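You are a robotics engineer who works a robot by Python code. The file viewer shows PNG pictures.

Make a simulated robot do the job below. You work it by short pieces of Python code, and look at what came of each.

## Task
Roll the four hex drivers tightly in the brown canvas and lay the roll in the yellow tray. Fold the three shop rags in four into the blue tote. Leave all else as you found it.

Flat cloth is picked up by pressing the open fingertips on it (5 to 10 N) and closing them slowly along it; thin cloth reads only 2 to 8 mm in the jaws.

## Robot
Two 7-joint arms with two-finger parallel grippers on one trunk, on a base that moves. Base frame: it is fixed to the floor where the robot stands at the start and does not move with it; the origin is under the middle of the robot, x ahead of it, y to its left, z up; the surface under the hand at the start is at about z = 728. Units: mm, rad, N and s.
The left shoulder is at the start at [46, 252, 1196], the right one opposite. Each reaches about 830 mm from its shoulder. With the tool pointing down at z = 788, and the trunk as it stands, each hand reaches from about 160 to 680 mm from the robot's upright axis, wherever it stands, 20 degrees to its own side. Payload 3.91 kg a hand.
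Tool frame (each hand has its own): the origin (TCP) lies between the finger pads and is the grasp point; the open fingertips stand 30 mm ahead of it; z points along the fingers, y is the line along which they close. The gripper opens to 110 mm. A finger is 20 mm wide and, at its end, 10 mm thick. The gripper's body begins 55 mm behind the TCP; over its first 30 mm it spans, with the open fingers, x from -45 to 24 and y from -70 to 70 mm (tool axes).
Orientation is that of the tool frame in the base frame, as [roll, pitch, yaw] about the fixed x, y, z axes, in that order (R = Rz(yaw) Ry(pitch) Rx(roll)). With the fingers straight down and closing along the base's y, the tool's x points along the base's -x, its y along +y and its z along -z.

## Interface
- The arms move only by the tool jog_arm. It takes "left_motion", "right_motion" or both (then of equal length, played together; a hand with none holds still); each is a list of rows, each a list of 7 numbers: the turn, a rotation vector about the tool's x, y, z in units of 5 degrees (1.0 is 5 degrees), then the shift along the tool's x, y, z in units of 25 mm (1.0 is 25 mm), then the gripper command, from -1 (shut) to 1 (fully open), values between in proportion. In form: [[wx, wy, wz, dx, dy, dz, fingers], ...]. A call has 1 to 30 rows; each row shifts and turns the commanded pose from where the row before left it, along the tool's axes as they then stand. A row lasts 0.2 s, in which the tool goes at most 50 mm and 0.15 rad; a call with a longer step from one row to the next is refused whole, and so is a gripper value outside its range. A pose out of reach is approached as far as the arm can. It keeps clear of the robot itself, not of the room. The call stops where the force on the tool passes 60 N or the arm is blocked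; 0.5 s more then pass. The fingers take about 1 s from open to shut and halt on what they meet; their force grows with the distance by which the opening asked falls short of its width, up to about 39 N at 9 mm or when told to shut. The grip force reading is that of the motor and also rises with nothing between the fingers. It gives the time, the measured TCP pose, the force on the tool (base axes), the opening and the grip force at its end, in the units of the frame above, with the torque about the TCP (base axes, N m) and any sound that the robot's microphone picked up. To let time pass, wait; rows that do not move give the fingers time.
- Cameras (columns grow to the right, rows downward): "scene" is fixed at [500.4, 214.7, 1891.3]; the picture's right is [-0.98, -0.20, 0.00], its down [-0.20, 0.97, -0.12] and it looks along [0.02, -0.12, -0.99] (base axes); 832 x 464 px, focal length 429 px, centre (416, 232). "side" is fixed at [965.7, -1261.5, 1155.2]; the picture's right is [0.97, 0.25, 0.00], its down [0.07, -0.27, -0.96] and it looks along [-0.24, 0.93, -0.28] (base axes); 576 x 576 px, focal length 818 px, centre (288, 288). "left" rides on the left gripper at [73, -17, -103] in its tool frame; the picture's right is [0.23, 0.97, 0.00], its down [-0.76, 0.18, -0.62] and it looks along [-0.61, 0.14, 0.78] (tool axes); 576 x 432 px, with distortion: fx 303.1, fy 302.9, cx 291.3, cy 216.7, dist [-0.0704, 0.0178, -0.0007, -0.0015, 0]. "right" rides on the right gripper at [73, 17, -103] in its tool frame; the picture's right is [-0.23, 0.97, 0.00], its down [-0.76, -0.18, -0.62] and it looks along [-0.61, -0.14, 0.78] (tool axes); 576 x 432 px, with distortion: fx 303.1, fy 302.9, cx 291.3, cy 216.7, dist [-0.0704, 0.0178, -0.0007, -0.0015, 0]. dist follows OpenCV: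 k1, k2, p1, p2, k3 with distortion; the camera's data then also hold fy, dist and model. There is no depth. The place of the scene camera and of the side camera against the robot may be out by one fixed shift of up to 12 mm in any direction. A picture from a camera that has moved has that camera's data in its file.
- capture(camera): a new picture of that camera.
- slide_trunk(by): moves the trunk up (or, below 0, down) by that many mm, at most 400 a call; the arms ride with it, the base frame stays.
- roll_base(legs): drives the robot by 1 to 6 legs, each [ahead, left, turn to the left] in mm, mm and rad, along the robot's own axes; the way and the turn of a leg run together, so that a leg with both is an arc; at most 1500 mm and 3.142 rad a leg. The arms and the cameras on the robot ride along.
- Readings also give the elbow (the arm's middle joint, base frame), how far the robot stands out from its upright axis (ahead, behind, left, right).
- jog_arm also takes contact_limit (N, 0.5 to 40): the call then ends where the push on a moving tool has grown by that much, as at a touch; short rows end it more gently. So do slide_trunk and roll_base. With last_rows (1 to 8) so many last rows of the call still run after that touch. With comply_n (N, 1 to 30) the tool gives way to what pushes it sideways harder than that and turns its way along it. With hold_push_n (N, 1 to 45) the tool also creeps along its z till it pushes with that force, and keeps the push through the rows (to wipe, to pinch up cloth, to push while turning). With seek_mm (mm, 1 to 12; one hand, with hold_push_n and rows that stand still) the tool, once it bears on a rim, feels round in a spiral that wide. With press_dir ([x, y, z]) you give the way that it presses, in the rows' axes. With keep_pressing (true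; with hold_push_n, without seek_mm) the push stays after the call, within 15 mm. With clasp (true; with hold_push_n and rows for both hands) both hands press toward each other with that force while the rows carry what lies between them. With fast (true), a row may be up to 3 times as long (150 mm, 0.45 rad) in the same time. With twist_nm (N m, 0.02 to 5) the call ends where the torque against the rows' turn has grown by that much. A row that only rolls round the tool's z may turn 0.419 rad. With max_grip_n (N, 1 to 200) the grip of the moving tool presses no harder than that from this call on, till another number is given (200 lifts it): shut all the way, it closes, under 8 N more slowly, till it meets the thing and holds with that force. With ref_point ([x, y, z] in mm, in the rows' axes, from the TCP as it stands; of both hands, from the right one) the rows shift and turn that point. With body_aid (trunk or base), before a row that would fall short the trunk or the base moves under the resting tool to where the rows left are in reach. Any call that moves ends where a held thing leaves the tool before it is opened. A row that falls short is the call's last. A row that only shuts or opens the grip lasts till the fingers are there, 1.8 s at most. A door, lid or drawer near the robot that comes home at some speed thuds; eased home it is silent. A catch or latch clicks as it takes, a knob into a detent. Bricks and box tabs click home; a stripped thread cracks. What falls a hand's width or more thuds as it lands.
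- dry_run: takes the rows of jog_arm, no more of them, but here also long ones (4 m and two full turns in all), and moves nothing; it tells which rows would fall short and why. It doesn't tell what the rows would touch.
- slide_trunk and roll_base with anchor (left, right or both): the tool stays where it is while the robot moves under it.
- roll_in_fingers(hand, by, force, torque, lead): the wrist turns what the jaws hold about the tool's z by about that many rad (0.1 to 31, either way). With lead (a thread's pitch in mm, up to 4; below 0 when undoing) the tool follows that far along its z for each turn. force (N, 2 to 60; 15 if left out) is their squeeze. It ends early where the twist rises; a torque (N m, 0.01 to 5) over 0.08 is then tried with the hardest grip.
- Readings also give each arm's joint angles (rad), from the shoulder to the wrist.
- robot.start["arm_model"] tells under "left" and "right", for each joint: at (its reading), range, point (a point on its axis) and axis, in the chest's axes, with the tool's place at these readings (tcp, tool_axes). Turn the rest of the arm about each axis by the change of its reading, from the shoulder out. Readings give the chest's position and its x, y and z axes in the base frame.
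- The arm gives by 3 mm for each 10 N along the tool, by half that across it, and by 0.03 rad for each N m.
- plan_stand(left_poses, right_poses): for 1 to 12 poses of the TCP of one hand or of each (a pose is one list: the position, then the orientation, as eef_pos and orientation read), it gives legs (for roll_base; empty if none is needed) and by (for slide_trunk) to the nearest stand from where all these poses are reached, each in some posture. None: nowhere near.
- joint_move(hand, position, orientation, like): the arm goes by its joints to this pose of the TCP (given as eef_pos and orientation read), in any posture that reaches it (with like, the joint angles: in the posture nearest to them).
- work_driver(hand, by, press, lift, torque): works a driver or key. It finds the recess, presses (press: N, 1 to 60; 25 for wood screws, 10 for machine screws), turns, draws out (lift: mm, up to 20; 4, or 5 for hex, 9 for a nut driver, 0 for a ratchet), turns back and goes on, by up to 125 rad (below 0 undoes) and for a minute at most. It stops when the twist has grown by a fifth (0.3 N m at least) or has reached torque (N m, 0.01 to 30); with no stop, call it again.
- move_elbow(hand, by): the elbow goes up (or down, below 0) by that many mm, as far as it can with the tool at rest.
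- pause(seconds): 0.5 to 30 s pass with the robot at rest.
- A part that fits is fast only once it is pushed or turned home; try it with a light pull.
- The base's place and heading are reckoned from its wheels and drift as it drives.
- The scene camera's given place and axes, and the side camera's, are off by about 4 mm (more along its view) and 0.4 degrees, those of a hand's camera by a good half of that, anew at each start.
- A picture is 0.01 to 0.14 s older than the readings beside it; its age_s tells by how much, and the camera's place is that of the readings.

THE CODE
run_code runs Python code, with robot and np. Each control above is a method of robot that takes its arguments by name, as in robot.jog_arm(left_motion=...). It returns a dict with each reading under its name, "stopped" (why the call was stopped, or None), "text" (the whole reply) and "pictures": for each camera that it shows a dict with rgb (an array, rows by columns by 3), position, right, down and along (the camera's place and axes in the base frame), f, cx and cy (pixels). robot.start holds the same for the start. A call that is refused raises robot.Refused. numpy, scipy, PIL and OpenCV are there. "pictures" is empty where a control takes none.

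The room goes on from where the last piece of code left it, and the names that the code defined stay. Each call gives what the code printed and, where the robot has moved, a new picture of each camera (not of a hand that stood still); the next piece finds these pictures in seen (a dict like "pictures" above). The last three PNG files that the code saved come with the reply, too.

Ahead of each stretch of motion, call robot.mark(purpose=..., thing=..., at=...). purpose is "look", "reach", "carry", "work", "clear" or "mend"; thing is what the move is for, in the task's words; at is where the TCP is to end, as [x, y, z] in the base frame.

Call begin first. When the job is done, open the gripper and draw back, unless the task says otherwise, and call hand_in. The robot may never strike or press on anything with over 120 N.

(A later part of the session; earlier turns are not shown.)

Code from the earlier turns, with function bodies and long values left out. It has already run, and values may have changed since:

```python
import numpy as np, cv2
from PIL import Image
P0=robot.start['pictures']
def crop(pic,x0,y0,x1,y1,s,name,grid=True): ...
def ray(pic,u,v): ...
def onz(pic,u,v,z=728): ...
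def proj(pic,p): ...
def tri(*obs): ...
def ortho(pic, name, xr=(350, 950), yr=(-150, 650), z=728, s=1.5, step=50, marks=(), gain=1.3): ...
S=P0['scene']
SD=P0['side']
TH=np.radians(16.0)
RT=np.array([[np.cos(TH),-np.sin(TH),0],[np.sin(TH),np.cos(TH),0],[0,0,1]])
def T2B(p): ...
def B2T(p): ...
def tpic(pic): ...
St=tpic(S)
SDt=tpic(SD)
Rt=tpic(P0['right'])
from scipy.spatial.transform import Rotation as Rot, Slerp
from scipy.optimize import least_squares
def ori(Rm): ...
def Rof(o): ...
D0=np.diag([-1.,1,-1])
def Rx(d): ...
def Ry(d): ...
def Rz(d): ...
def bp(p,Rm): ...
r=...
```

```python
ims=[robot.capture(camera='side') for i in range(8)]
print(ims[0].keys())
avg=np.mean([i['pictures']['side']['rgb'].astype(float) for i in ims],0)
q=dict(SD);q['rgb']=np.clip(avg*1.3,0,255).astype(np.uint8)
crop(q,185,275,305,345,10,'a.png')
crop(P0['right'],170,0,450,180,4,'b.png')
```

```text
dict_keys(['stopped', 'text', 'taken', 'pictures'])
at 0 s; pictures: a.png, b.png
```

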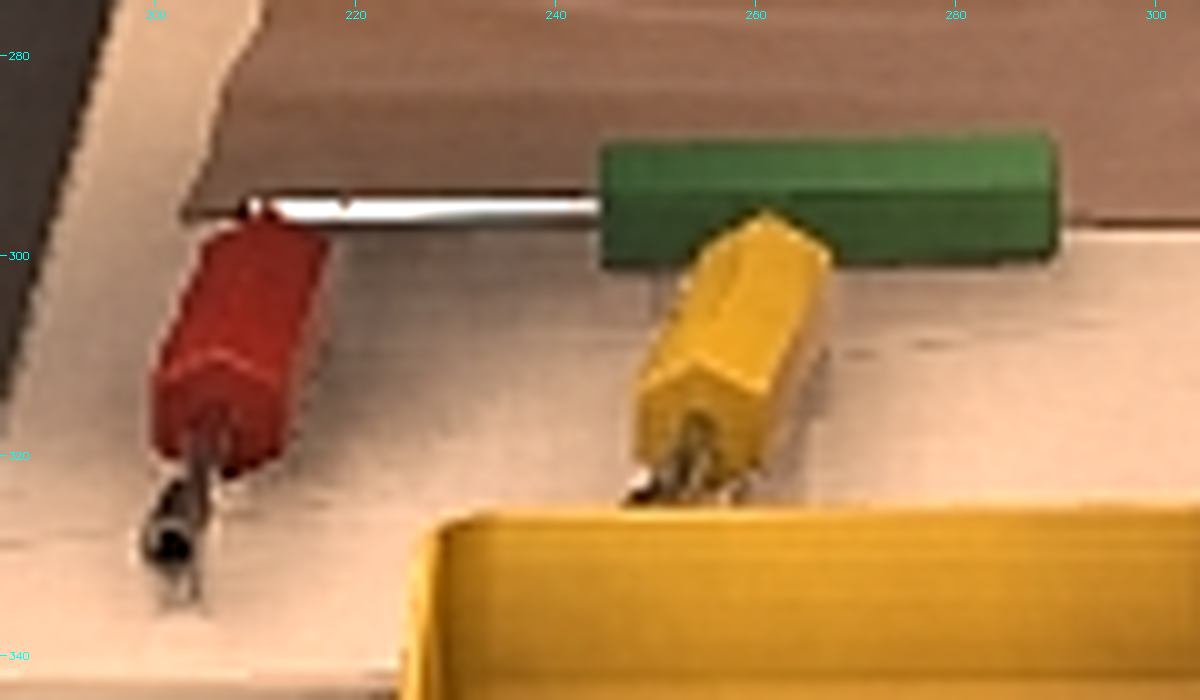

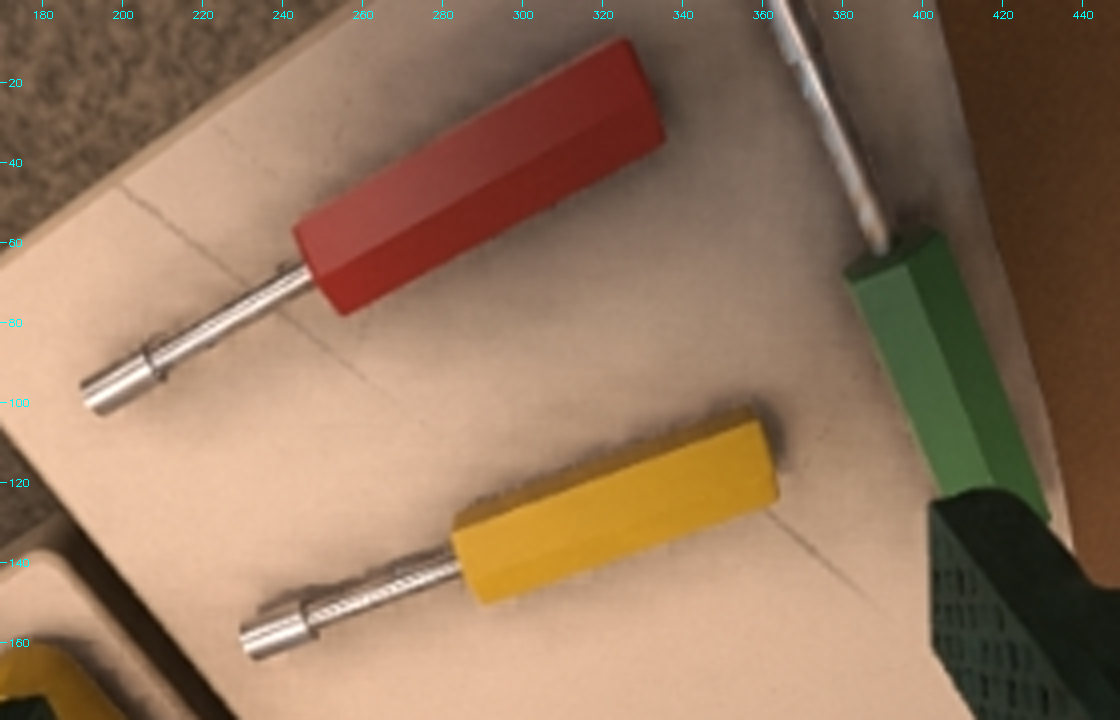

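```python
AM=robot.start['arm_model']
def fk(side,q):
    m=AM[side];Rm=np.eye(3);t=np.zeros(3);pts=[]
    for i in range(7):
        ax=np.array(m['axis'][i]);ax=ax/np.linalg.norm(ax);p=np.array(m['point'][i])
        pts.append(Rm@p+t)
        Ri=Rot.from_rotvec(ax*(q[i]-m['at'][i])).as_matrix()
        t=Rm@(p-Ri@p)+t;Rm=Rm@Ri
    return Rm@np.array(m['tcp'])+t,Rm@np.array(m['tool_axes']).T,np.array(pts)
CP0=np.array(robot.start['chest position']);CA0=np.array(robot.start['chest axes']).T
for s in ('left','right'):
    p,Rm,pts=fk(s,robot.start[s+'_joint angles']);print(CP0+CA0@p,(CA0@Rm).round(2).tolist(),(CP0+CA0@pts[3]).round())
def ik(side,p,Rm,ch,q0,elb=None,we=0.01):
    cp,ca=ch
    rg=np.array(AM[side]['range']);lo=rg[:,0]+0.03;hi=rg[:,1]-0.03
    q0=np.clip(q0,lo+1e-3,hi-1e-3)
    def f(q):
        pp,RR,pts=fk(side,q)
        e=[(cp+ca@pp-p),200*Rot.from_matrix((ca@RR)@Rm.T).as_rotvec(),0.5*(q-q0)]
        if elb is not None: e.append(we*(cp+ca@pts[3]-elb))
        return np.concatenate(e)
    r=least_squares(f,q0,bounds=(lo,hi),max_nfev=60)
    pp,RR,pts=fk(side,r.x)
    return r.x,np.linalg.norm(r.fun[:6]),cp+pts@ca.T
def chest_at(a,b,dz=0,h=0):
    return np.array([a,b,dz])+Rz(h)@CP0,Rz(h)@CA0
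def rollR(side,phi,lean):
    # fingers close along a; phi>0 body leans away from the robot; lean outward
    return Ry(phi)@(Rx(lean)@Rz(90) if side=='right' else Rx(-lean)@Rz(-90))@D0
def scan(side,p,Rm,ch,n=14):
    out=[];rg=np.array(AM[side]['range']);rs=np.random.RandomState(0)
    for i in range(n):
        q0=np.array(AM[side]['at'])+rs.randn(7)*0.6*(i>0)
        if i%2: q0[4:]=rs.uniform(rg[4:,0],rg[4:,1])
        q,e,pts=ik(side,p,Rm,ch,q0)
        if e<1.5: out.append((q,pts[3]))
    return out
ch=chest_at(200,-60)
for side,b in (('left',50),('right',17)):
    for phi in (-60,-45,0,30,45):
        Rm=rollR(side,phi,30);p=np.array([580,b,780])-18*Rm[:,2]
        o=scan(side,p,Rm,ch)
        print(side,phi,len(o))
        o.sort(key=lambda x:x[1][2])
        for q,e in (o[:1]+o[-1:]): print('   ',q.round(2),e.round())
```

```text
[457.80264838 382.60086754 851.70654432] [[-1.0, -0.0, -0.0], [-0.0, 1.0, -0.01], [0.0, -0.01, -1.0]] [170. 423. 937.]
[541.79512665 -43.20029848 924.33406142] [[-1.0, 0.0, -0.0], [0.0, 1.0, -0.0], [0.0, -0.0, -1.0]] [ 352. -281. 1066.]
left -60 10
    [ 0.12  0.61 -0.65  2.09 -0.14 -0.45 -0.78] [205. 367. 914.]
    [ 0.62  0.86 -1.3   2.09 -0.65 -0.65  0.08] [318. 426. 969.]
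left -45 8
    [ 0.21  0.61 -0.63  2.15  0.25 -0.74 -0.93] [231. 368. 912.]
    [ 0.75  0.89 -1.31  2.15 -0.11 -0.7  -0.15] [343. 432. 985.]
left 0 10
    [ 0.39 -0.25  0.07  1.94  0.3  -1.98 -1.51] [286. 113. 874.]
    [ 0.69  0.62 -0.76  1.94  1.04 -1.34 -0.75] [360. 369. 936.]
left 30 11
    [ 0.69  0.21 -0.35  1.55  1.05 -1.98 -0.84] [380. 251. 896.]
    [ 1.15  0.63 -1.25  1.55 -1.43  1.34  2.43] [ 457.  367. 1005.]
left 45 9
    [ 0.83  0.26 -0.52  1.3   1.31 -1.98 -0.73] [419. 264. 919.]
    [ 1.19  0.53 -1.26  1.3  -1.25  1.52  2.4 ] [ 475.  335. 1000.]
right -60 5
    [ 0.37  0.2  -1.03  1.85  2.6   0.72  2.59] [ 268. -353.  865.]
    [ 1.49  0.08 -2.3   1.85 -0.33 -1.33  0.75] [ 541. -317. 1040.]
right -45 3
    [ 0.67  0.29 -1.24  1.91 -0.17 -0.99 -0.37] [ 357. -380.  888.]
    [ 1.49  0.19 -2.13  1.91 -0.1  -1.12  0.63] [ 540. -351. 1042.]
right 0 12
    [ 0.96  0.24 -1.15  1.71  0.86 -1.25 -0.41] [ 445. -363.  933.]
    [ 2.06 -0.1  -2.54  1.71 -2.36  0.1  -2.19] [ 575. -261. 1215.]
right 30 2
    [ 0.9  -0.   -0.78  1.3   1.1  -1.64 -0.6 ] [ 437. -290.  923.]
    [ 1.12  0.15 -1.17  1.3   1.45 -1.37 -0.51] [ 485. -333.  964.]
right 45 4
    [ 0.85 -0.31 -0.25  1.01  0.7  -1.98 -0.79] [ 422. -203.  934.]
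    [ 1.51  0.07 -1.88  1.01 -0.75  1.16  2.37] [ 549. -306. 1055.]
at 0 s; pictures: none, as the robot has not moved
```

```python
LAST={'r':robot.start}
GR={'left':110.,'right':110.}
def cur(side):
    r=LAST['r'];return B2T(r[side+'_eef_pos']),RT.T@Rof(r[side+'_orientation'])
def tip(side):
    p,Rm=cur(side);return p+30*Rm[:,2]
def chest():
    r=LAST['r'];return B2T(r['chest position']),RT.T@np.array(r['chest axes']).T
def show(r,sides=('left','right')):
    print('t',r.get('t'),'stopped:',r['stopped'])
    for s in sides:
        print(' ',s,'tip',tip(s).round(1),'z',cur(s)[1][:,2].round(2),'w',r[s+'_gripper_width'],'gf',r[s+'_finger_force'],'F',B2T(r[s+'_ft_force']).round(1),'elb',B2T(r[s+'_elbow']).round(),'q',np.round(r[s+'_joint angles'],2))
def upd(r):
    if 'left_eef_pos' in r: LAST['r']=r
    return r
def mark(purpose,thing,at): robot.mark(purpose=purpose,thing=thing,at=[float(x) for x in T2B(at)])
def g2c(w): return float(np.clip(w/55.-1,-1,1))
def rows_from(side,poses,start=None):
    p,Rm=start if start is not None else cur(side);rows=[]
    for (p2,R2,w) in poses:
        rv=Rot.from_matrix(Rm.T@R2).as_rotvec();d=Rm.T@(p2-p)
        rows.append([*(np.degrees(rv)/5),*(d/25),g2c(w)]);p,Rm=p2,R2
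    return [[float(x) for x in r] for r in rows]
def path(side,wps,v=200.,om=0.6,n=None,blend=25.,start=None,off=30.):
    # wps: (fingertip point, R, opening); returns TCP poses, one per row
    p0,R0=start if start is not None else cur(side)
    P=[p0+off*R0[:,2]];Rs=[R0];W=[GR[side]]
    for (p,Rm,w) in wps:
        P.append(np.array(p,float));Rs.append(Rs[-1] if Rm is None else Rm);W.append(W[-1] if w is None else w)
    P=np.array(P);T=[0]
    for i in range(1,len(P)):
        an=Rot.from_matrix(Rs[i-1].T@Rs[i]).magnitude()
        T.append(T[-1]+max(np.linalg.norm((P[i]-off*Rs[i][:,2])-(P[i-1]-off*Rs[i-1][:,2]))/v,np.linalg.norm(P[i]-P[i-1])/v,an/om,1e-3))
    T=np.array(T);sl=Slerp(T,Rot.from_matrix(np.array(Rs)))
    tt=np.linspace(0,T[-1],400);PP=np.stack([np.interp(tt,T,P[:,k]) for k in range(3)],1)
    h=int(min(150,blend/v/T[-1]*400))
    if h>0 and len(P)>2:
        ext=np.vstack([2*PP[0]-PP[h:0:-1],PP,2*PP[-1]-PP[-2:-h-2:-1]]);ker=np.ones(2*h+1)/(2*h+1)
        PP=np.stack([np.convolve(ext[:,k],ker,'valid') for k in range(3)],1)
    if n is None: n=int(np.ceil(T[-1]/0.2))+(1 if T[-1]>0.4 else 0)
    n=max(n,1);wt=np.ones(n)
    if n>=4: wt[0]=wt[-1]=0.5
    ts=np.clip(np.cumsum(wt)/wt.sum()*T[-1],0,T[-1]);out=[]
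    for t in ts:
        Rm=sl(t).as_matrix();p=np.array([np.interp(t,tt,PP[:,k]) for k in range(3)])
        out.append((p-off*Rm[:,2],Rm,float(np.interp(t,T,W))))
    return out
def jog(L=None,R=None,quiet=False,dry=False,**kw):
    rl=rows_from('left',L) if L else None;rr=rows_from('right',R) if R else None
    if rl and rr:
        while len(rl)<len(rr): rl.append([0]*6+[rl[-1][6]])
        while len(rr)<len(rl): rr.append([0]*6+[rr[-1][6]])
    n=len(rl or rr)
    for i in range(0,n,30):
        a={}
        if rl:a['left_motion']=rl[i:i+30]
        if rr:a['right_motion']=rr[i:i+30]
        if dry:
            r=robot.dry_run(**a);print('dry',n,r['text']);return r
        r=upd(robot.jog_arm(**a,**kw))
        if r['stopped']: break
    if L:GR['left']=L[-1][2]
    if R:GR['right']=R[-1][2]
    if not quiet or r['stopped']: show(r,[s for s,x in (('left',L),('right',R)) if x])
    return r
def both(wl,wr,**kw):
    n=max(len(path('left',wl,**kw)),len(path('right',wr,**kw)))
    return path('left',wl,n=n,**kw),path('right',wr,n=n,**kw)
def hold(side,w,n=1):
    p,Rm=cur(side);return [(p,Rm,w)]*n
def cap(c): return tpic(robot.capture(camera=c)['pictures'][c])
ch0=(CP0,CA0)
Rr=Rz(90)@D0
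for el in ([150,-400,950],[200,-420,1000]):
    q,e,pts=ik('right',np.array([270,-115,850.]),Rr,ch0,np.array([.6,.4,-.8,2,.9,-1.5,-.8]),elb=np.array(el),we=0.03);print(q.round(2),round(e,1),pts[3].round())
qa=np.array(robot.start['right_joint angles'])
for s in np.linspace(0,1,7):
    p,Rm,pts=fk('right',qa+(q-qa)*s);print((CP0+CA0@p).round(),(CA0@Rm)[:,2].round(2))
qR1=q
```

```text
[ 0.85  0.53 -1.1   2.34  0.75 -1.98 -0.17] 0.1 [ 200. -398.  939.]
[ 1.01  0.59 -1.27  2.34  0.85 -1.86 -0.05] 0.0 [ 232. -414.  971.]
[542. -43. 924.] [-0. -0. -1.]
[481.  82. 956.] [-0.13  0.69 -0.71]
[ 451.  131. 1051.] [-0.07  0.99 -0.1 ]
[ 484.  106. 1095.] [0.34 0.92 0.21]
[ 504.   53. 1025.] [ 0.7  0.7 -0.1]
[426. -14. 903.] [ 0.55  0.44 -0.71]
[ 270. -115.  850.] [-0.  0. -1.]
at 0 s; pictures: none, as the robot has not moved
```

```python
mark('reach','hex driver (red)',[480,-205,850])
r=upd(robot.joint_move(hand='right',position=[270,-115,850],orientation=ori(Rr),like=[float(x) for x in qR1]));show(r)
if not r['stopped']:
    r=upd(robot.roll_base(legs=[[220,-61,0.282]]));show(r);print(r['text'])
```

```text
t 5.9 stopped: None
  left tip [545.7 240.5 821.6] z [-0.   -0.01 -1.  ] w 110.0 gf 0.1 F [ 0.   0.7 -0.1] elb [280. 360. 937.] q [ 0.7   0.55 -0.11  1.74  0.62 -1.99  0.2 ]
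  right tip [ 227.5 -184.7  819.9] z [ 0.  0. -1.] w 110.0 gf 0.1 F [0.1 0.4 0.1] elb [ 108. -462.  970.] q [ 1.    0.59 -1.26  2.34  0.84 -1.86 -0.06]
t 7.5 stopped: None
  left tip [672.8 290.2 820.1] z [-0.   -0.01 -1.  ] w 110.0 gf 0.1 F [ 0.2  0.5 -0.4] elb [383. 331. 937.] q [ 0.7   0.55 -0.11  1.74  0.62 -1.99  0.2 ]
  right tip [ 484.8 -206.7  819. ] z [-0.  0. -1.] w 110.0 gf 0.0 F [0.8 0.1 0. ] elb [ 444. -505.  970.] q [ 1.01  0.59 -1.26  2.34  0.84 -1.86 -0.06]
t: 7.5
left_eef_pos: [566.8, 464.7, 850.1]
left_orientation: [-3.133, -0.003, -2.861]
left_ft_force: [0.1, 0.5, -0.4]
left_torque: [-0.04, -0.02, -0.01]
left_gripper_width: 110.0
left_finger_force: 0.1
left_joint angles: [0.696, 0.55, -0.108, 1.735, 0.623, -1.993, 0.201]
left_elbow: [276.9, 424.0, 936.9]
right_eef_pos: [523.1, -65.1, 849.0]
right_orientation: [3.138, 0.003, -1.286]
right_ft_force: [0.7, 0.3, 0.0]
right_torque: [-0.04, 0.07, 0.0]
right_gripper_width: 110.0
right_finger_force: 0.0
right_joint angles: [1.007, 0.59, -1.262, 2.34, 0.845, -1.862, -0.059]
right_elbow: [566.1, -363.0, 969.9]
trunk travel left (down, up): [-453.0, 61.0]
robot x, y, heading: [226.7, -27.7, 0.282]
stands out: [510.0, 280.0, 490.0, 480.0]
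chest position: [258.8, -21.3, 1202.7]
chest axes: [[0.9017, 0.2587, -0.3465], [-0.2758, 0.9612, 0.0002], [0.3331, 0.0953, 0.938]]
at 8 s; pictures: scene, right, left, side
```

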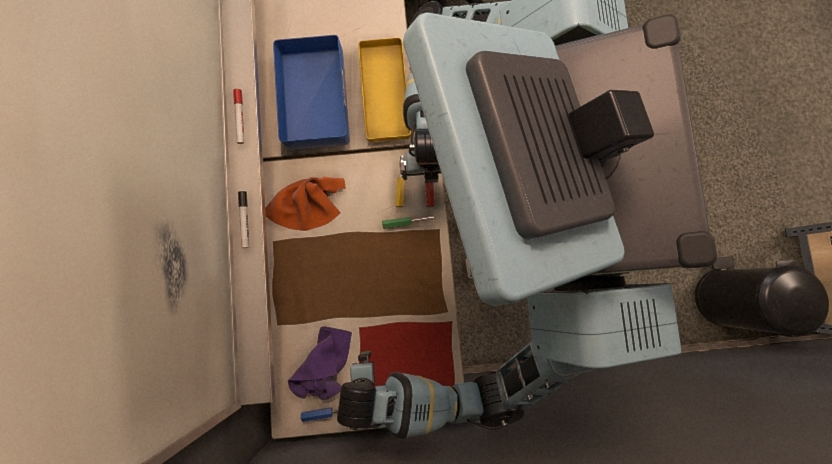

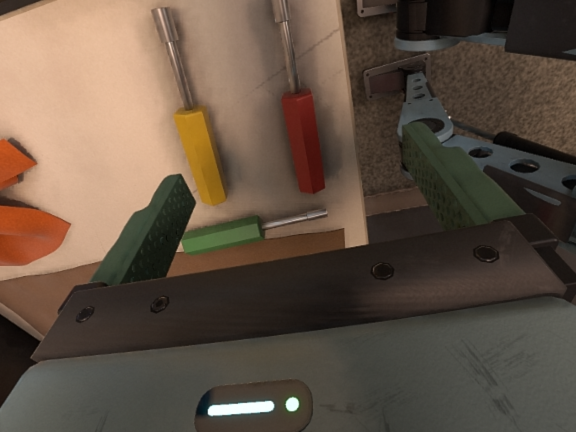

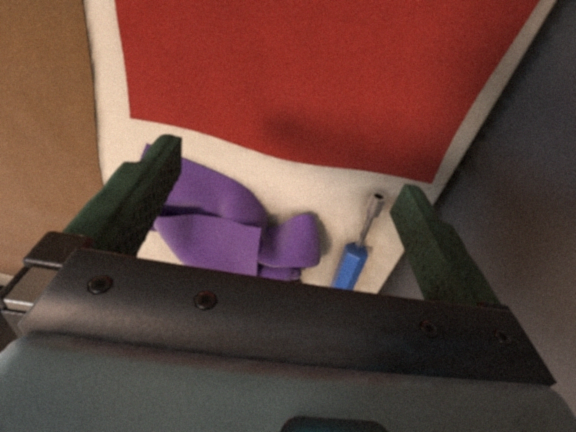

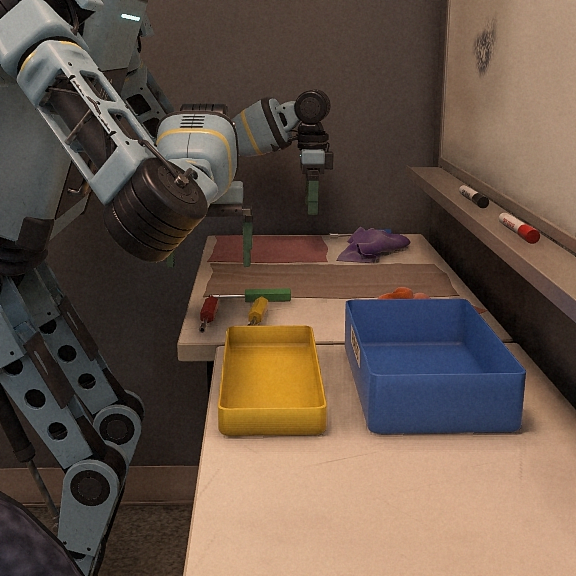

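```python
Rt=tpic(seen['right']);Lt=tpic(seen['left'])
ortho(Rt,'a.png',xr=(430,680),yr=(-320,-40),z=738.5,s=4,step=20)
ortho(Lt,'b.png',xr=(660,900),yr=(140,460),z=738.5,s=3.5,step=20)
```

```text
at 8 s; pictures: a.png, b.png
```

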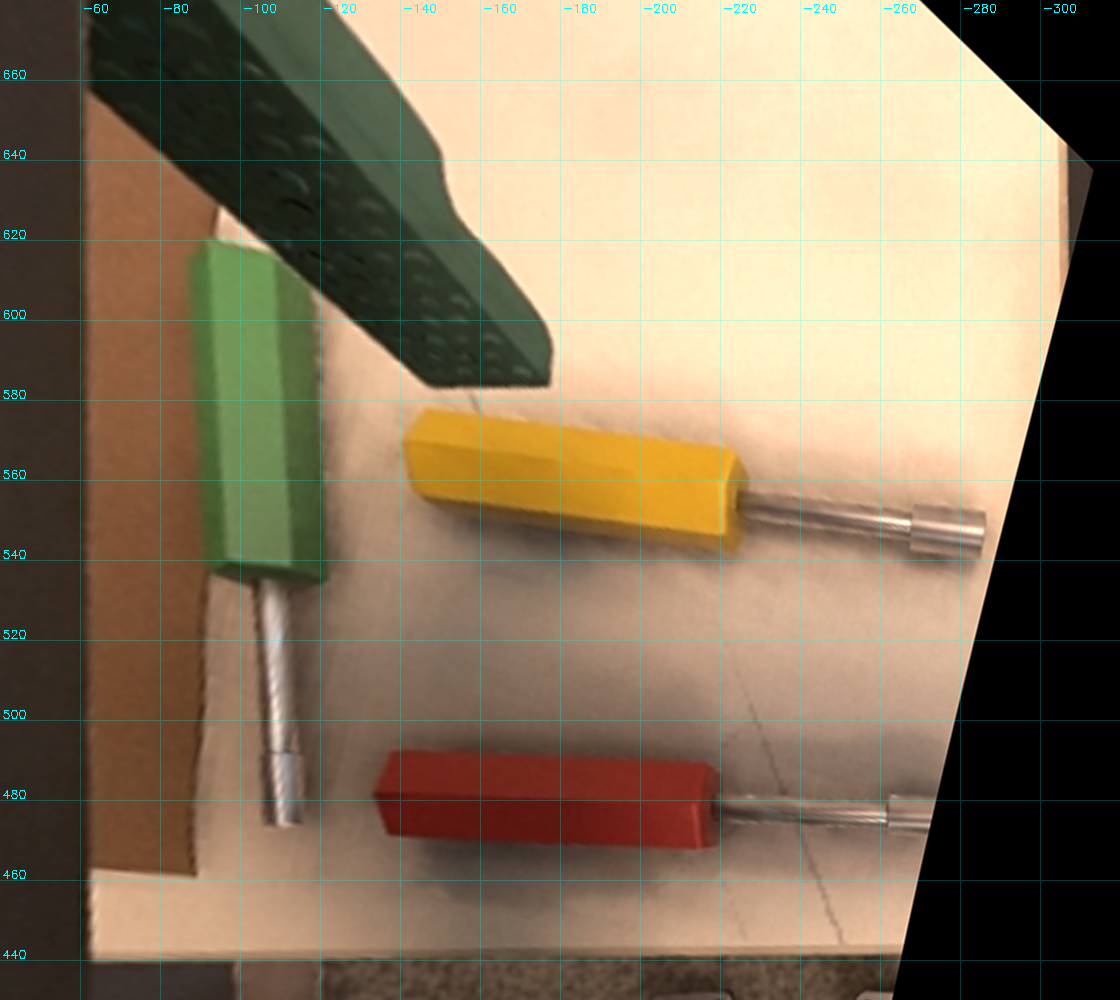

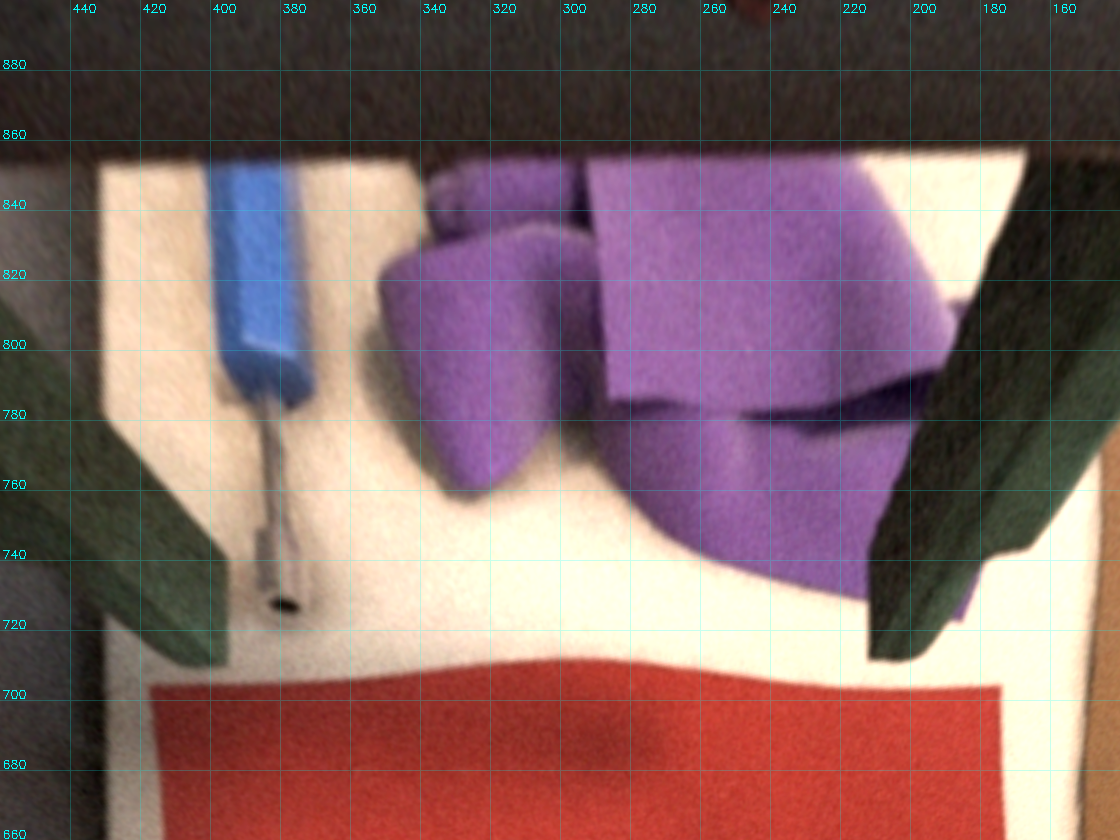

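```python
q=dict(P0['scene']);q['rgb']=np.clip(q['rgb']*2.0,0,255).astype(np.uint8)
crop(q,470,335,640,385,7,'a.png')
q=dict(seen['scene']);q['rgb']=np.clip(q['rgb']*2.0,0,255).astype(np.uint8)
crop(q,250,320,560,464,4,'b.png')
for u,v in ((500,364.5),(600,353.5)): print(onz(St,u,v,0).round(),onz(St,u,v+6,90).round())
print(onz(SDt,120,502,0).round())
o,d=ray(SDt,120,467);print([ (o+d*(b-o[1])/d[1]).round() for b in (440,455)])
ch=chest();qL=np.array(LAST['r']['left_joint angles'])
for tx,ty in ((0,0),(15,-10),(15,0)):
    Rm=Rz(4)@Rx(tx)@Ry(ty)@D0
    q,e,pts=ik('left',np.array([777,382,733])-30*Rm[:,2],Rm,ch,qL);print(q.round(2),round(e,1),pts[3].round(),pts[5].round())
```

```text
[209. 437.   0.] [227. 443.  90.]
[-223.  426.    0.] [-184.  432.   90.]
[178. 449.   0.]
[array([185., 440., 108.]), array([182., 455., 100.])]
[ 1.07  0.49 -0.22  0.82  0.51 -1.53 -0.11] 0.0 [479. 311. 992.] [777. 382. 953.]
[ 0.88  0.52 -0.3   1.16  0.32 -1.45  0.1 ] 0.0 [435. 318. 958.] [743. 323. 942.]
[ 1.04  0.47 -0.36  0.92  0.32 -1.55  0.05] 0.0 [475. 301. 981.] [781. 325. 945.]
at 8 s; pictures: a.png, b.png
```

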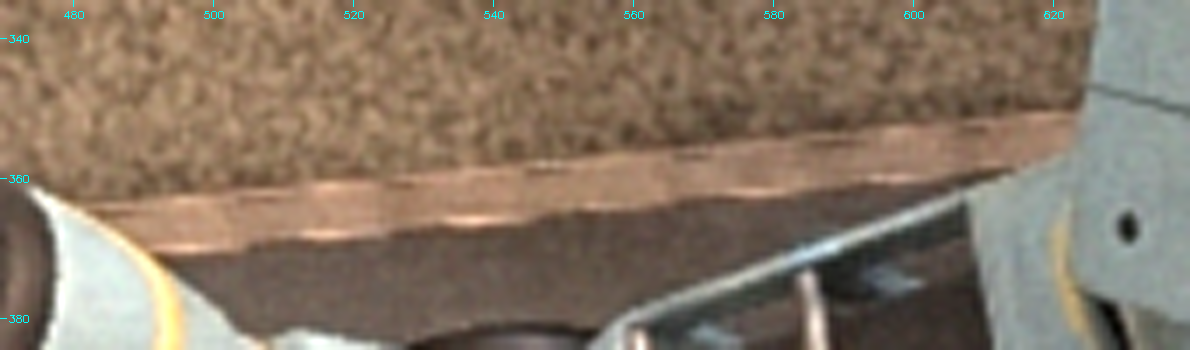

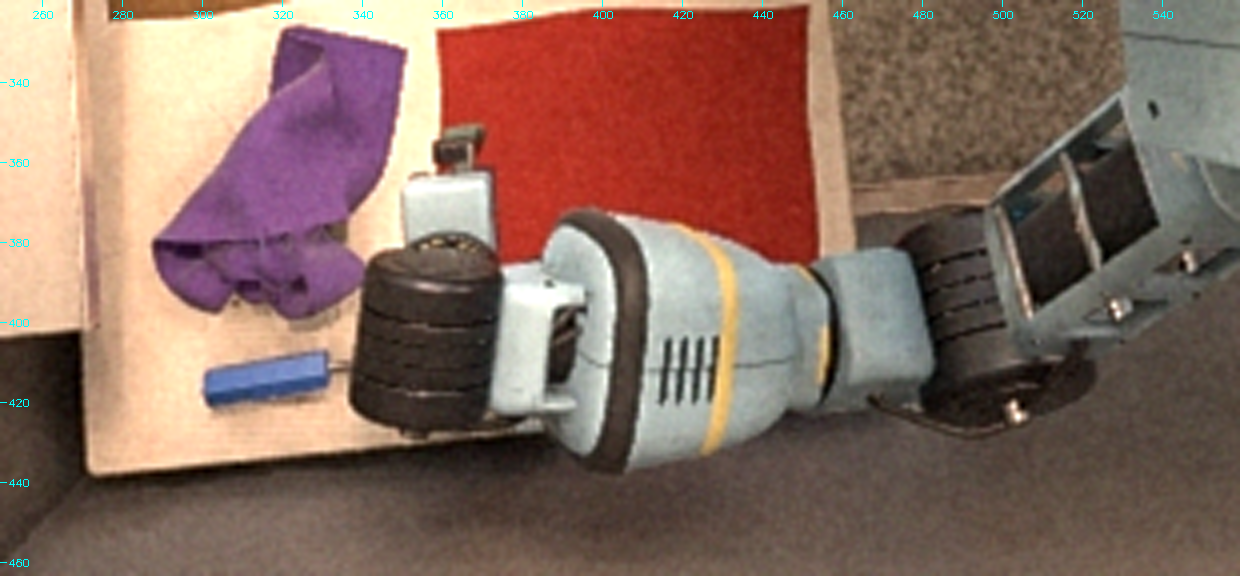

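```python
R_red=Rz(87.7)@D0
R_blue=Rz(4)@Rx(15)@D0
mark('reach','hex drivers (red, blue)',[478.5,-200,762])
L,R=both([([740,355,795],Rz(3)@Rx(12)@D0,50),([777,372,770],R_blue,26)],[([478.5,-200,775],R_red,50),([478.5,-200,732],R_red,42)],v=110)
jog(L,R,dry=True)
r=jog(L,R)
r=jog(R=hold('right',0),max_grip_n=10)
```

```text
dry 8 every row is in reach
t 9.6 stopped: None
  left tip [774.2 372.2 772.2] z [-0.02  0.26 -0.97] w 26.0 gf 0.1 F [ 0.4  0.5 -0.3] elb [470. 317. 991.] q [ 1.06  0.53 -0.42  1.06  0.4  -1.66  0.12]
  right tip [ 476.2 -199.6  733.2] z [ 0. -0. -1.] w 42.9 gf 0.1 F [0.2 0.3 0. ] elb [ 420. -503.  952.] q [ 0.92  0.58 -1.4   2.15  0.66 -1.66 -0.08]
t 11.5 stopped: None
  right tip [ 476.3 -199.5  733.3] z [ 0. -0. -1.] w 24.2 gf 8.4 F [0.2 0.3 0. ] elb [ 420. -502.  952.] q [ 0.92  0.58 -1.4   2.15  0.66 -1.66 -0.08]
at 12 s; pictures: scene, right, left, side
```

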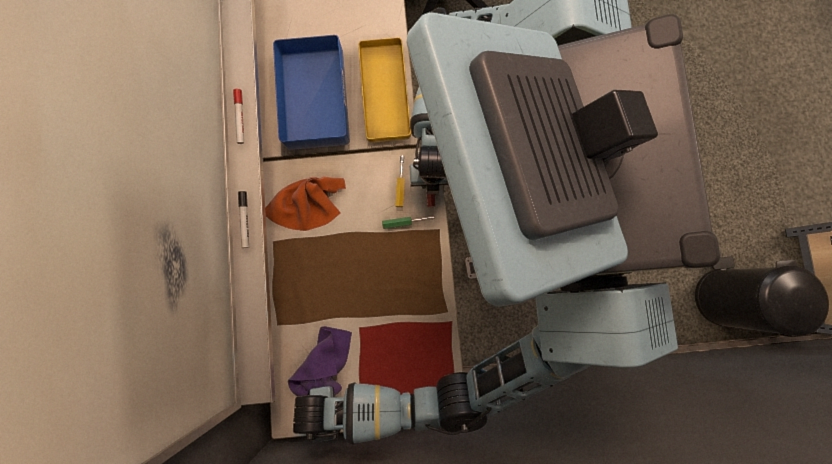

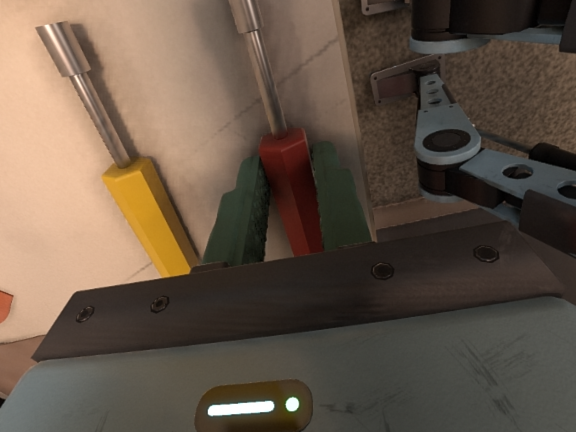

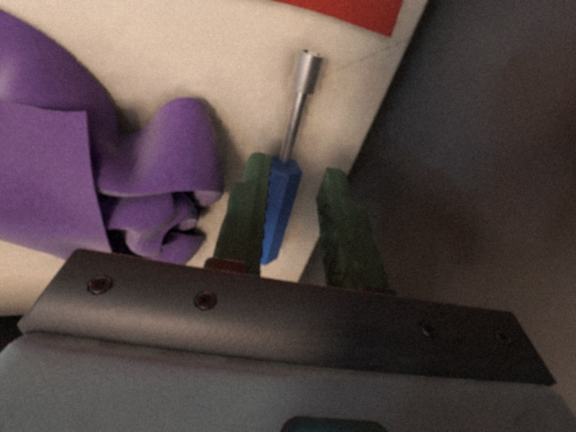

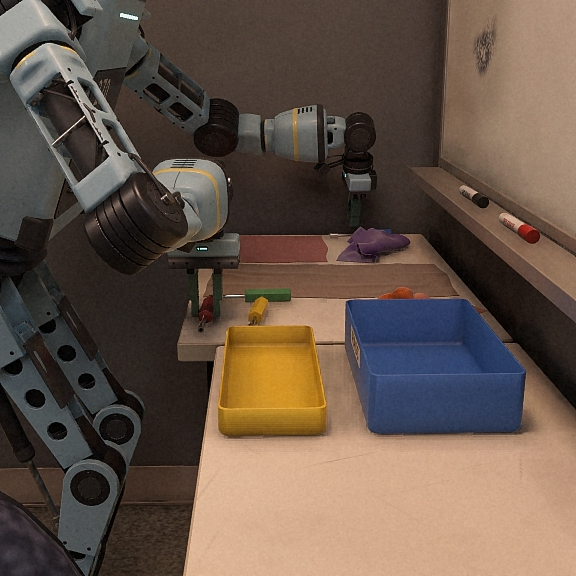

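```python
GR['right']=0
RR=Rz(90)@D0
mark('carry','hex driver (red)',[612,21.5,765])
R=path('right',[([478,-198,785],None,0),([600,5,785],RR,0),([612,21.5,765],RR,0),([612,21.5,741],RR,0)],v=170)
r=jog(R=R)
r=jog(R=path('right',[([612,21.5,733.5],RR,0)],v=15),contact_limit=2.5)
Rt=cap('right');Lt=cap('left')
ortho(Rt,'a.png',xr=(520,720),yr=(-110,130),z=739.5,s=4,step=20)
ortho(Lt,'b.png',xr=(700,900),yr=(260,460),z=738.5,s=4,step=20)
```

```text
t 14.3 stopped: None
  right tip [612.9  21.5 741.7] z [ 0.  0. -1.] w 24.2 gf 8.6 F [ 0.   0.4 -0.1] elb [ 500. -266.  979.] q [ 1.17 -0.15 -1.34  1.21  0.76 -1.58 -0.31]
t 16.0 stopped: stopped in row 4 (right hand): the force on the tool changed by as much as was asked; the commanded pose now lies on the row's line, as far along as the tool got
  right tip [611.8  21.2 734.6] z [ 0. -0. -1.] w 24.2 gf 8.9 F [-0.2 -0.6  2.1] elb [ 498. -263.  978.] q [ 1.16 -0.15 -1.34  1.19  0.75 -1.57 -0.32]
at 16 s; pictures: scene, right, side, a.png, b.png
```

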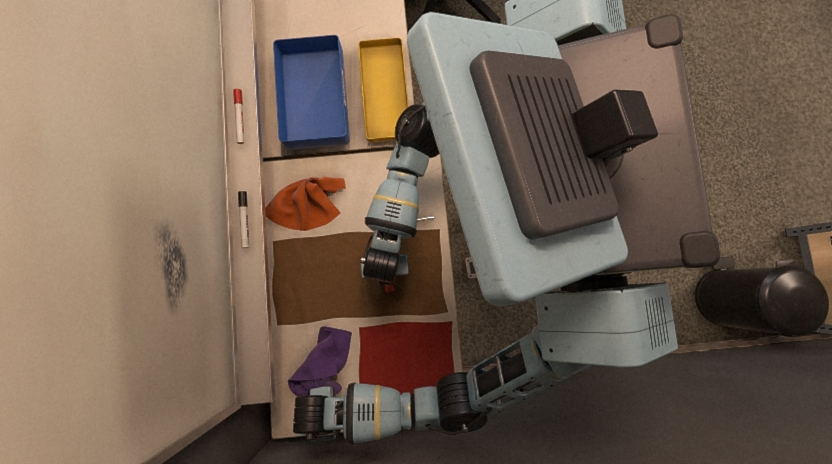

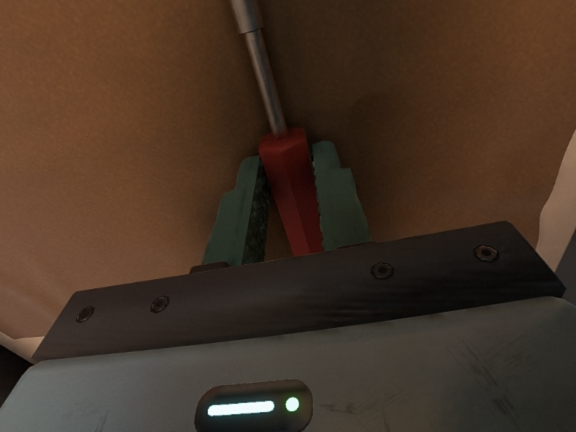

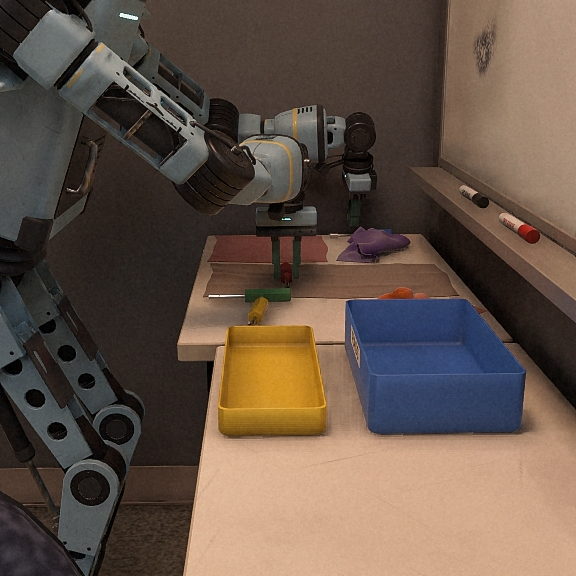

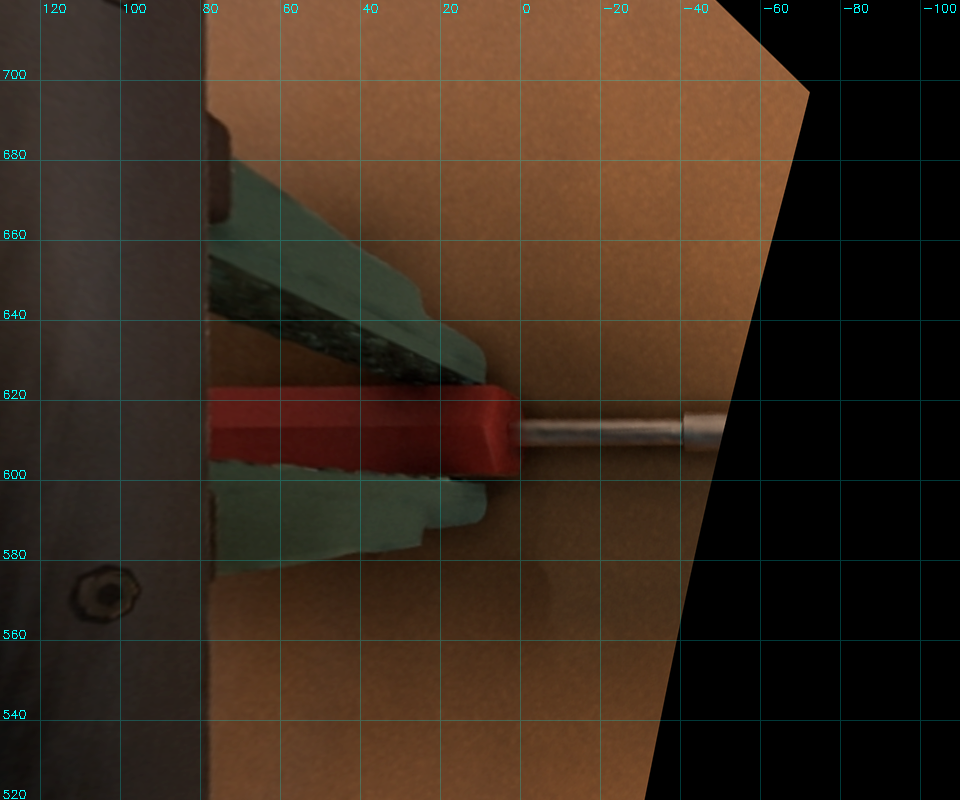

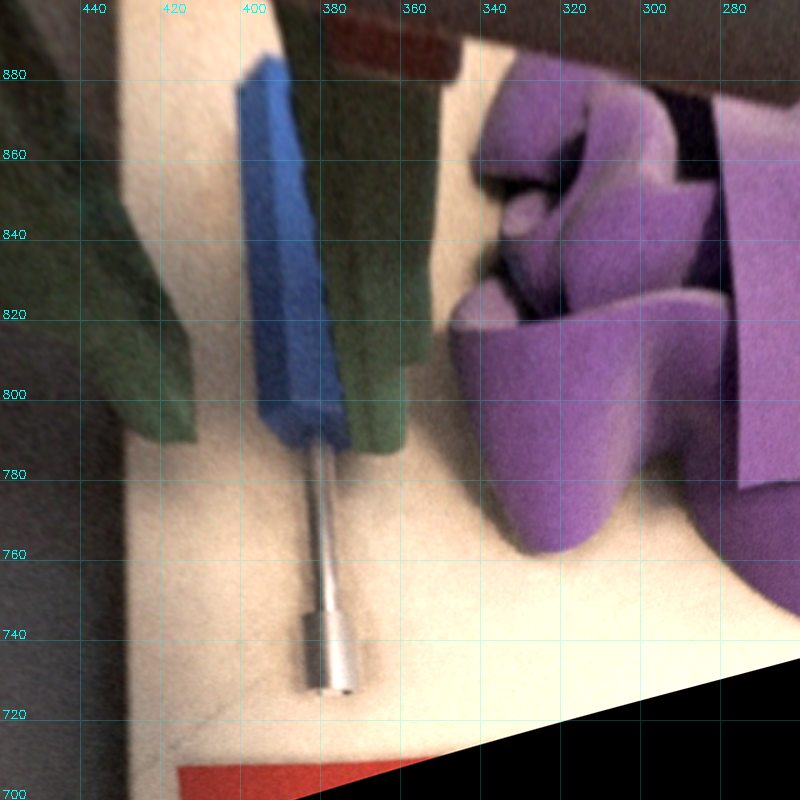

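```python
R_yel=Rz(81.8)@D0
R_blue=Rz(2.7)@Rx(15)@D0
mark('clear','hex driver (red)',[612,21,800])
r=jog(R=hold('right',33),quiet=True)
mark('reach','hex drivers (yellow, blue)',[552.7,-237,761])
R=path('right',[([612,21,785],RR,33),([556,-215,785],R_yel,30),([552.7,-237,765],R_yel,28),([552.7,-237,731],R_yel,24)],v=170)
L=path('left',[([777,377,750],R_blue,18),([777,381,734],R_blue,16)],n=len(R))
r=jog(L,R)
Rt=cap('right');Lt=cap('left')
ortho(Rt,'a.png',xr=(480,640),yr=(-320,-160),z=738.5,s=4,step=20)
ortho(Lt,'b.png',xr=(700,860),yr=(300,460),z=738.5,s=4,step=20)
```

```text
t 20.2 stopped: None
  left tip [780.4 379.8 744.3] z [-0.    0.26 -0.97] w 20.0 gf 15.5 F [-1.2 -3.1 18.6] elb [475. 308. 991.] q [ 1.07  0.5  -0.44  0.92  0.39 -1.54  0.07]
  right tip [ 551.8 -236.6  731.2] z [-0.    0.01 -1.  ] w 25.0 gf 0.1 F [0.  0.4 0. ] elb [ 424. -517.  965.] q [ 0.93  0.63 -1.22  1.99  0.76 -1.59 -0.22]
at 20 s; pictures: scene, right, left, side, a.png, b.png
```

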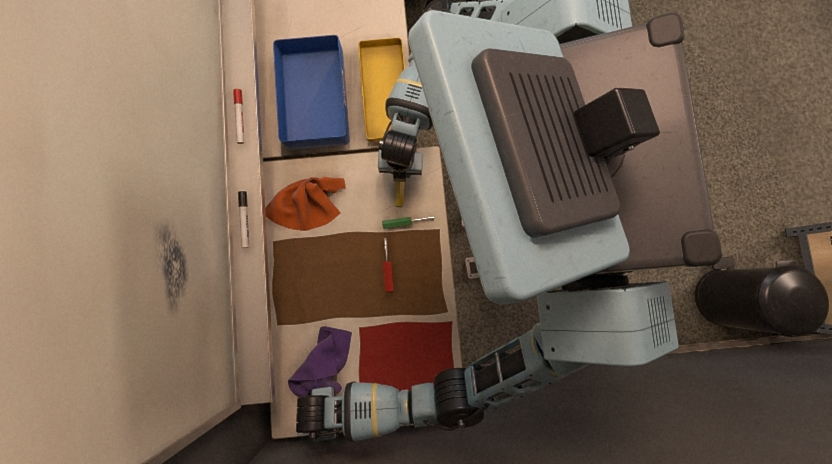

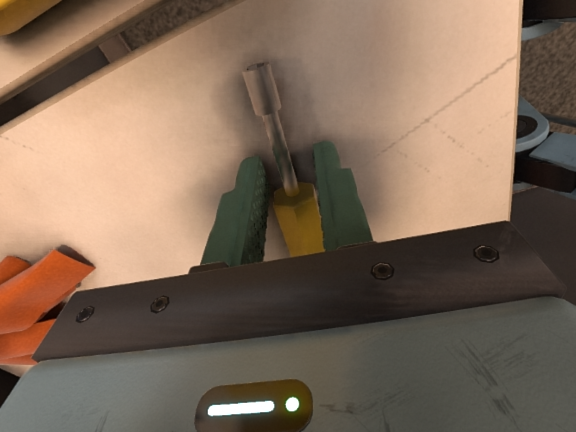

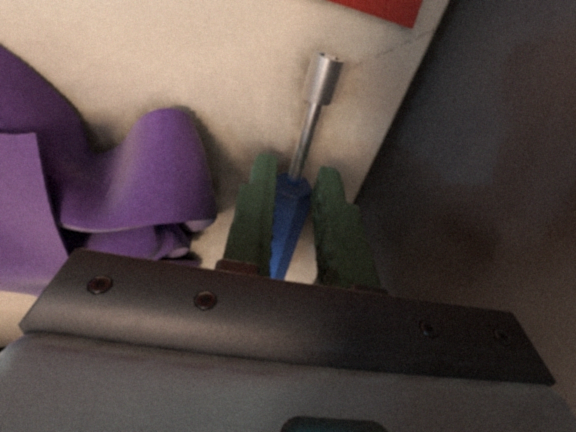

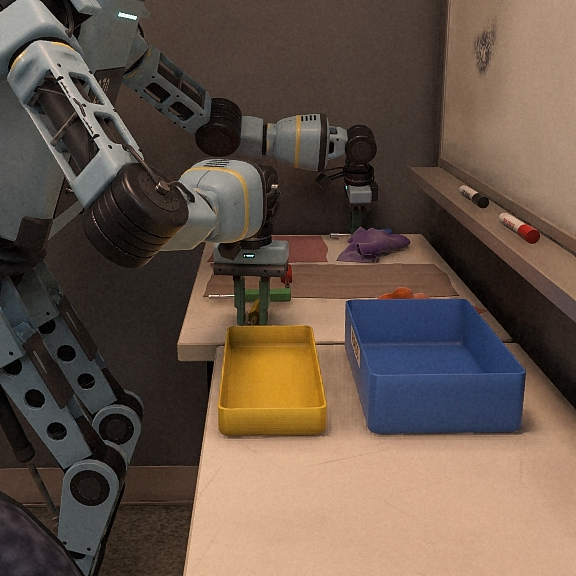

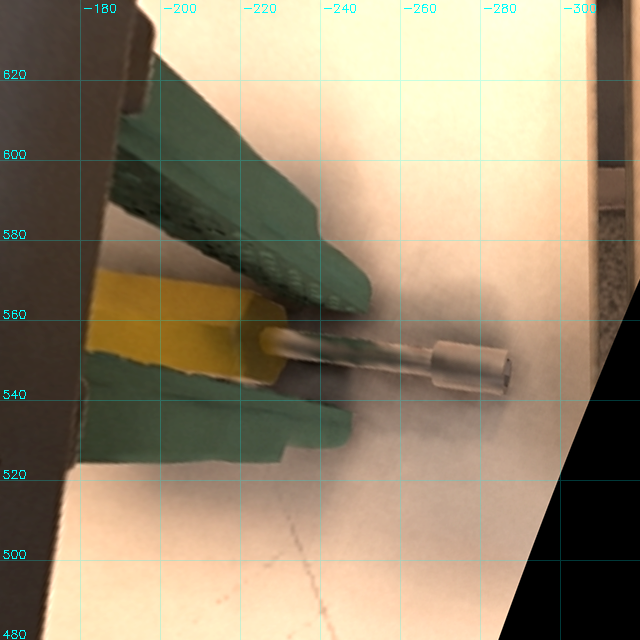

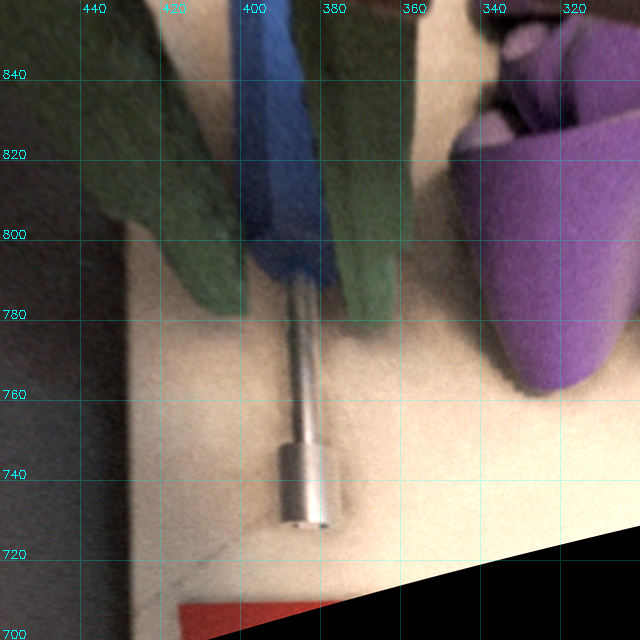

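```python
mark('mend','hex driver (blue)',[773,378,763])
st=L[-1][:2]
P=path('left',[([777,379,748],R_blue,24),([771.5,380,748],R_blue,24)],start=st,v=40,blend=2)
rows=rows_from('left',P,start=st)
r=upd(robot.jog_arm(left_motion=rows));GR['left']=24;show(r)
Lt=cap('left')
ortho(Lt,'b.png',xr=(700,860),yr=(300,460),z=738.5,s=4,step=20)
crop(Lt,200,30,400,290,4,'a.png')
```

```text
t 21.6 stopped: None
  left tip [771.8 379.7 748.5] z [-0.01  0.26 -0.97] w 23.9 gf 0.1 F [-0.2  0.2 -0.3] elb [467. 314. 987.] q [ 1.04  0.52 -0.43  1.    0.4  -1.58  0.08]
  right tip [ 553.2 -235.7  731.6] z [-0.    0.01 -1.  ] w 25.0 gf 0.0 F [-0.3  0.3 -0.1] elb [ 424. -517.  965.] q [ 0.94  0.63 -1.22  1.99  0.76 -1.59 -0.22]
at 22 s; pictures: scene, left, side, b.png, a.png
```

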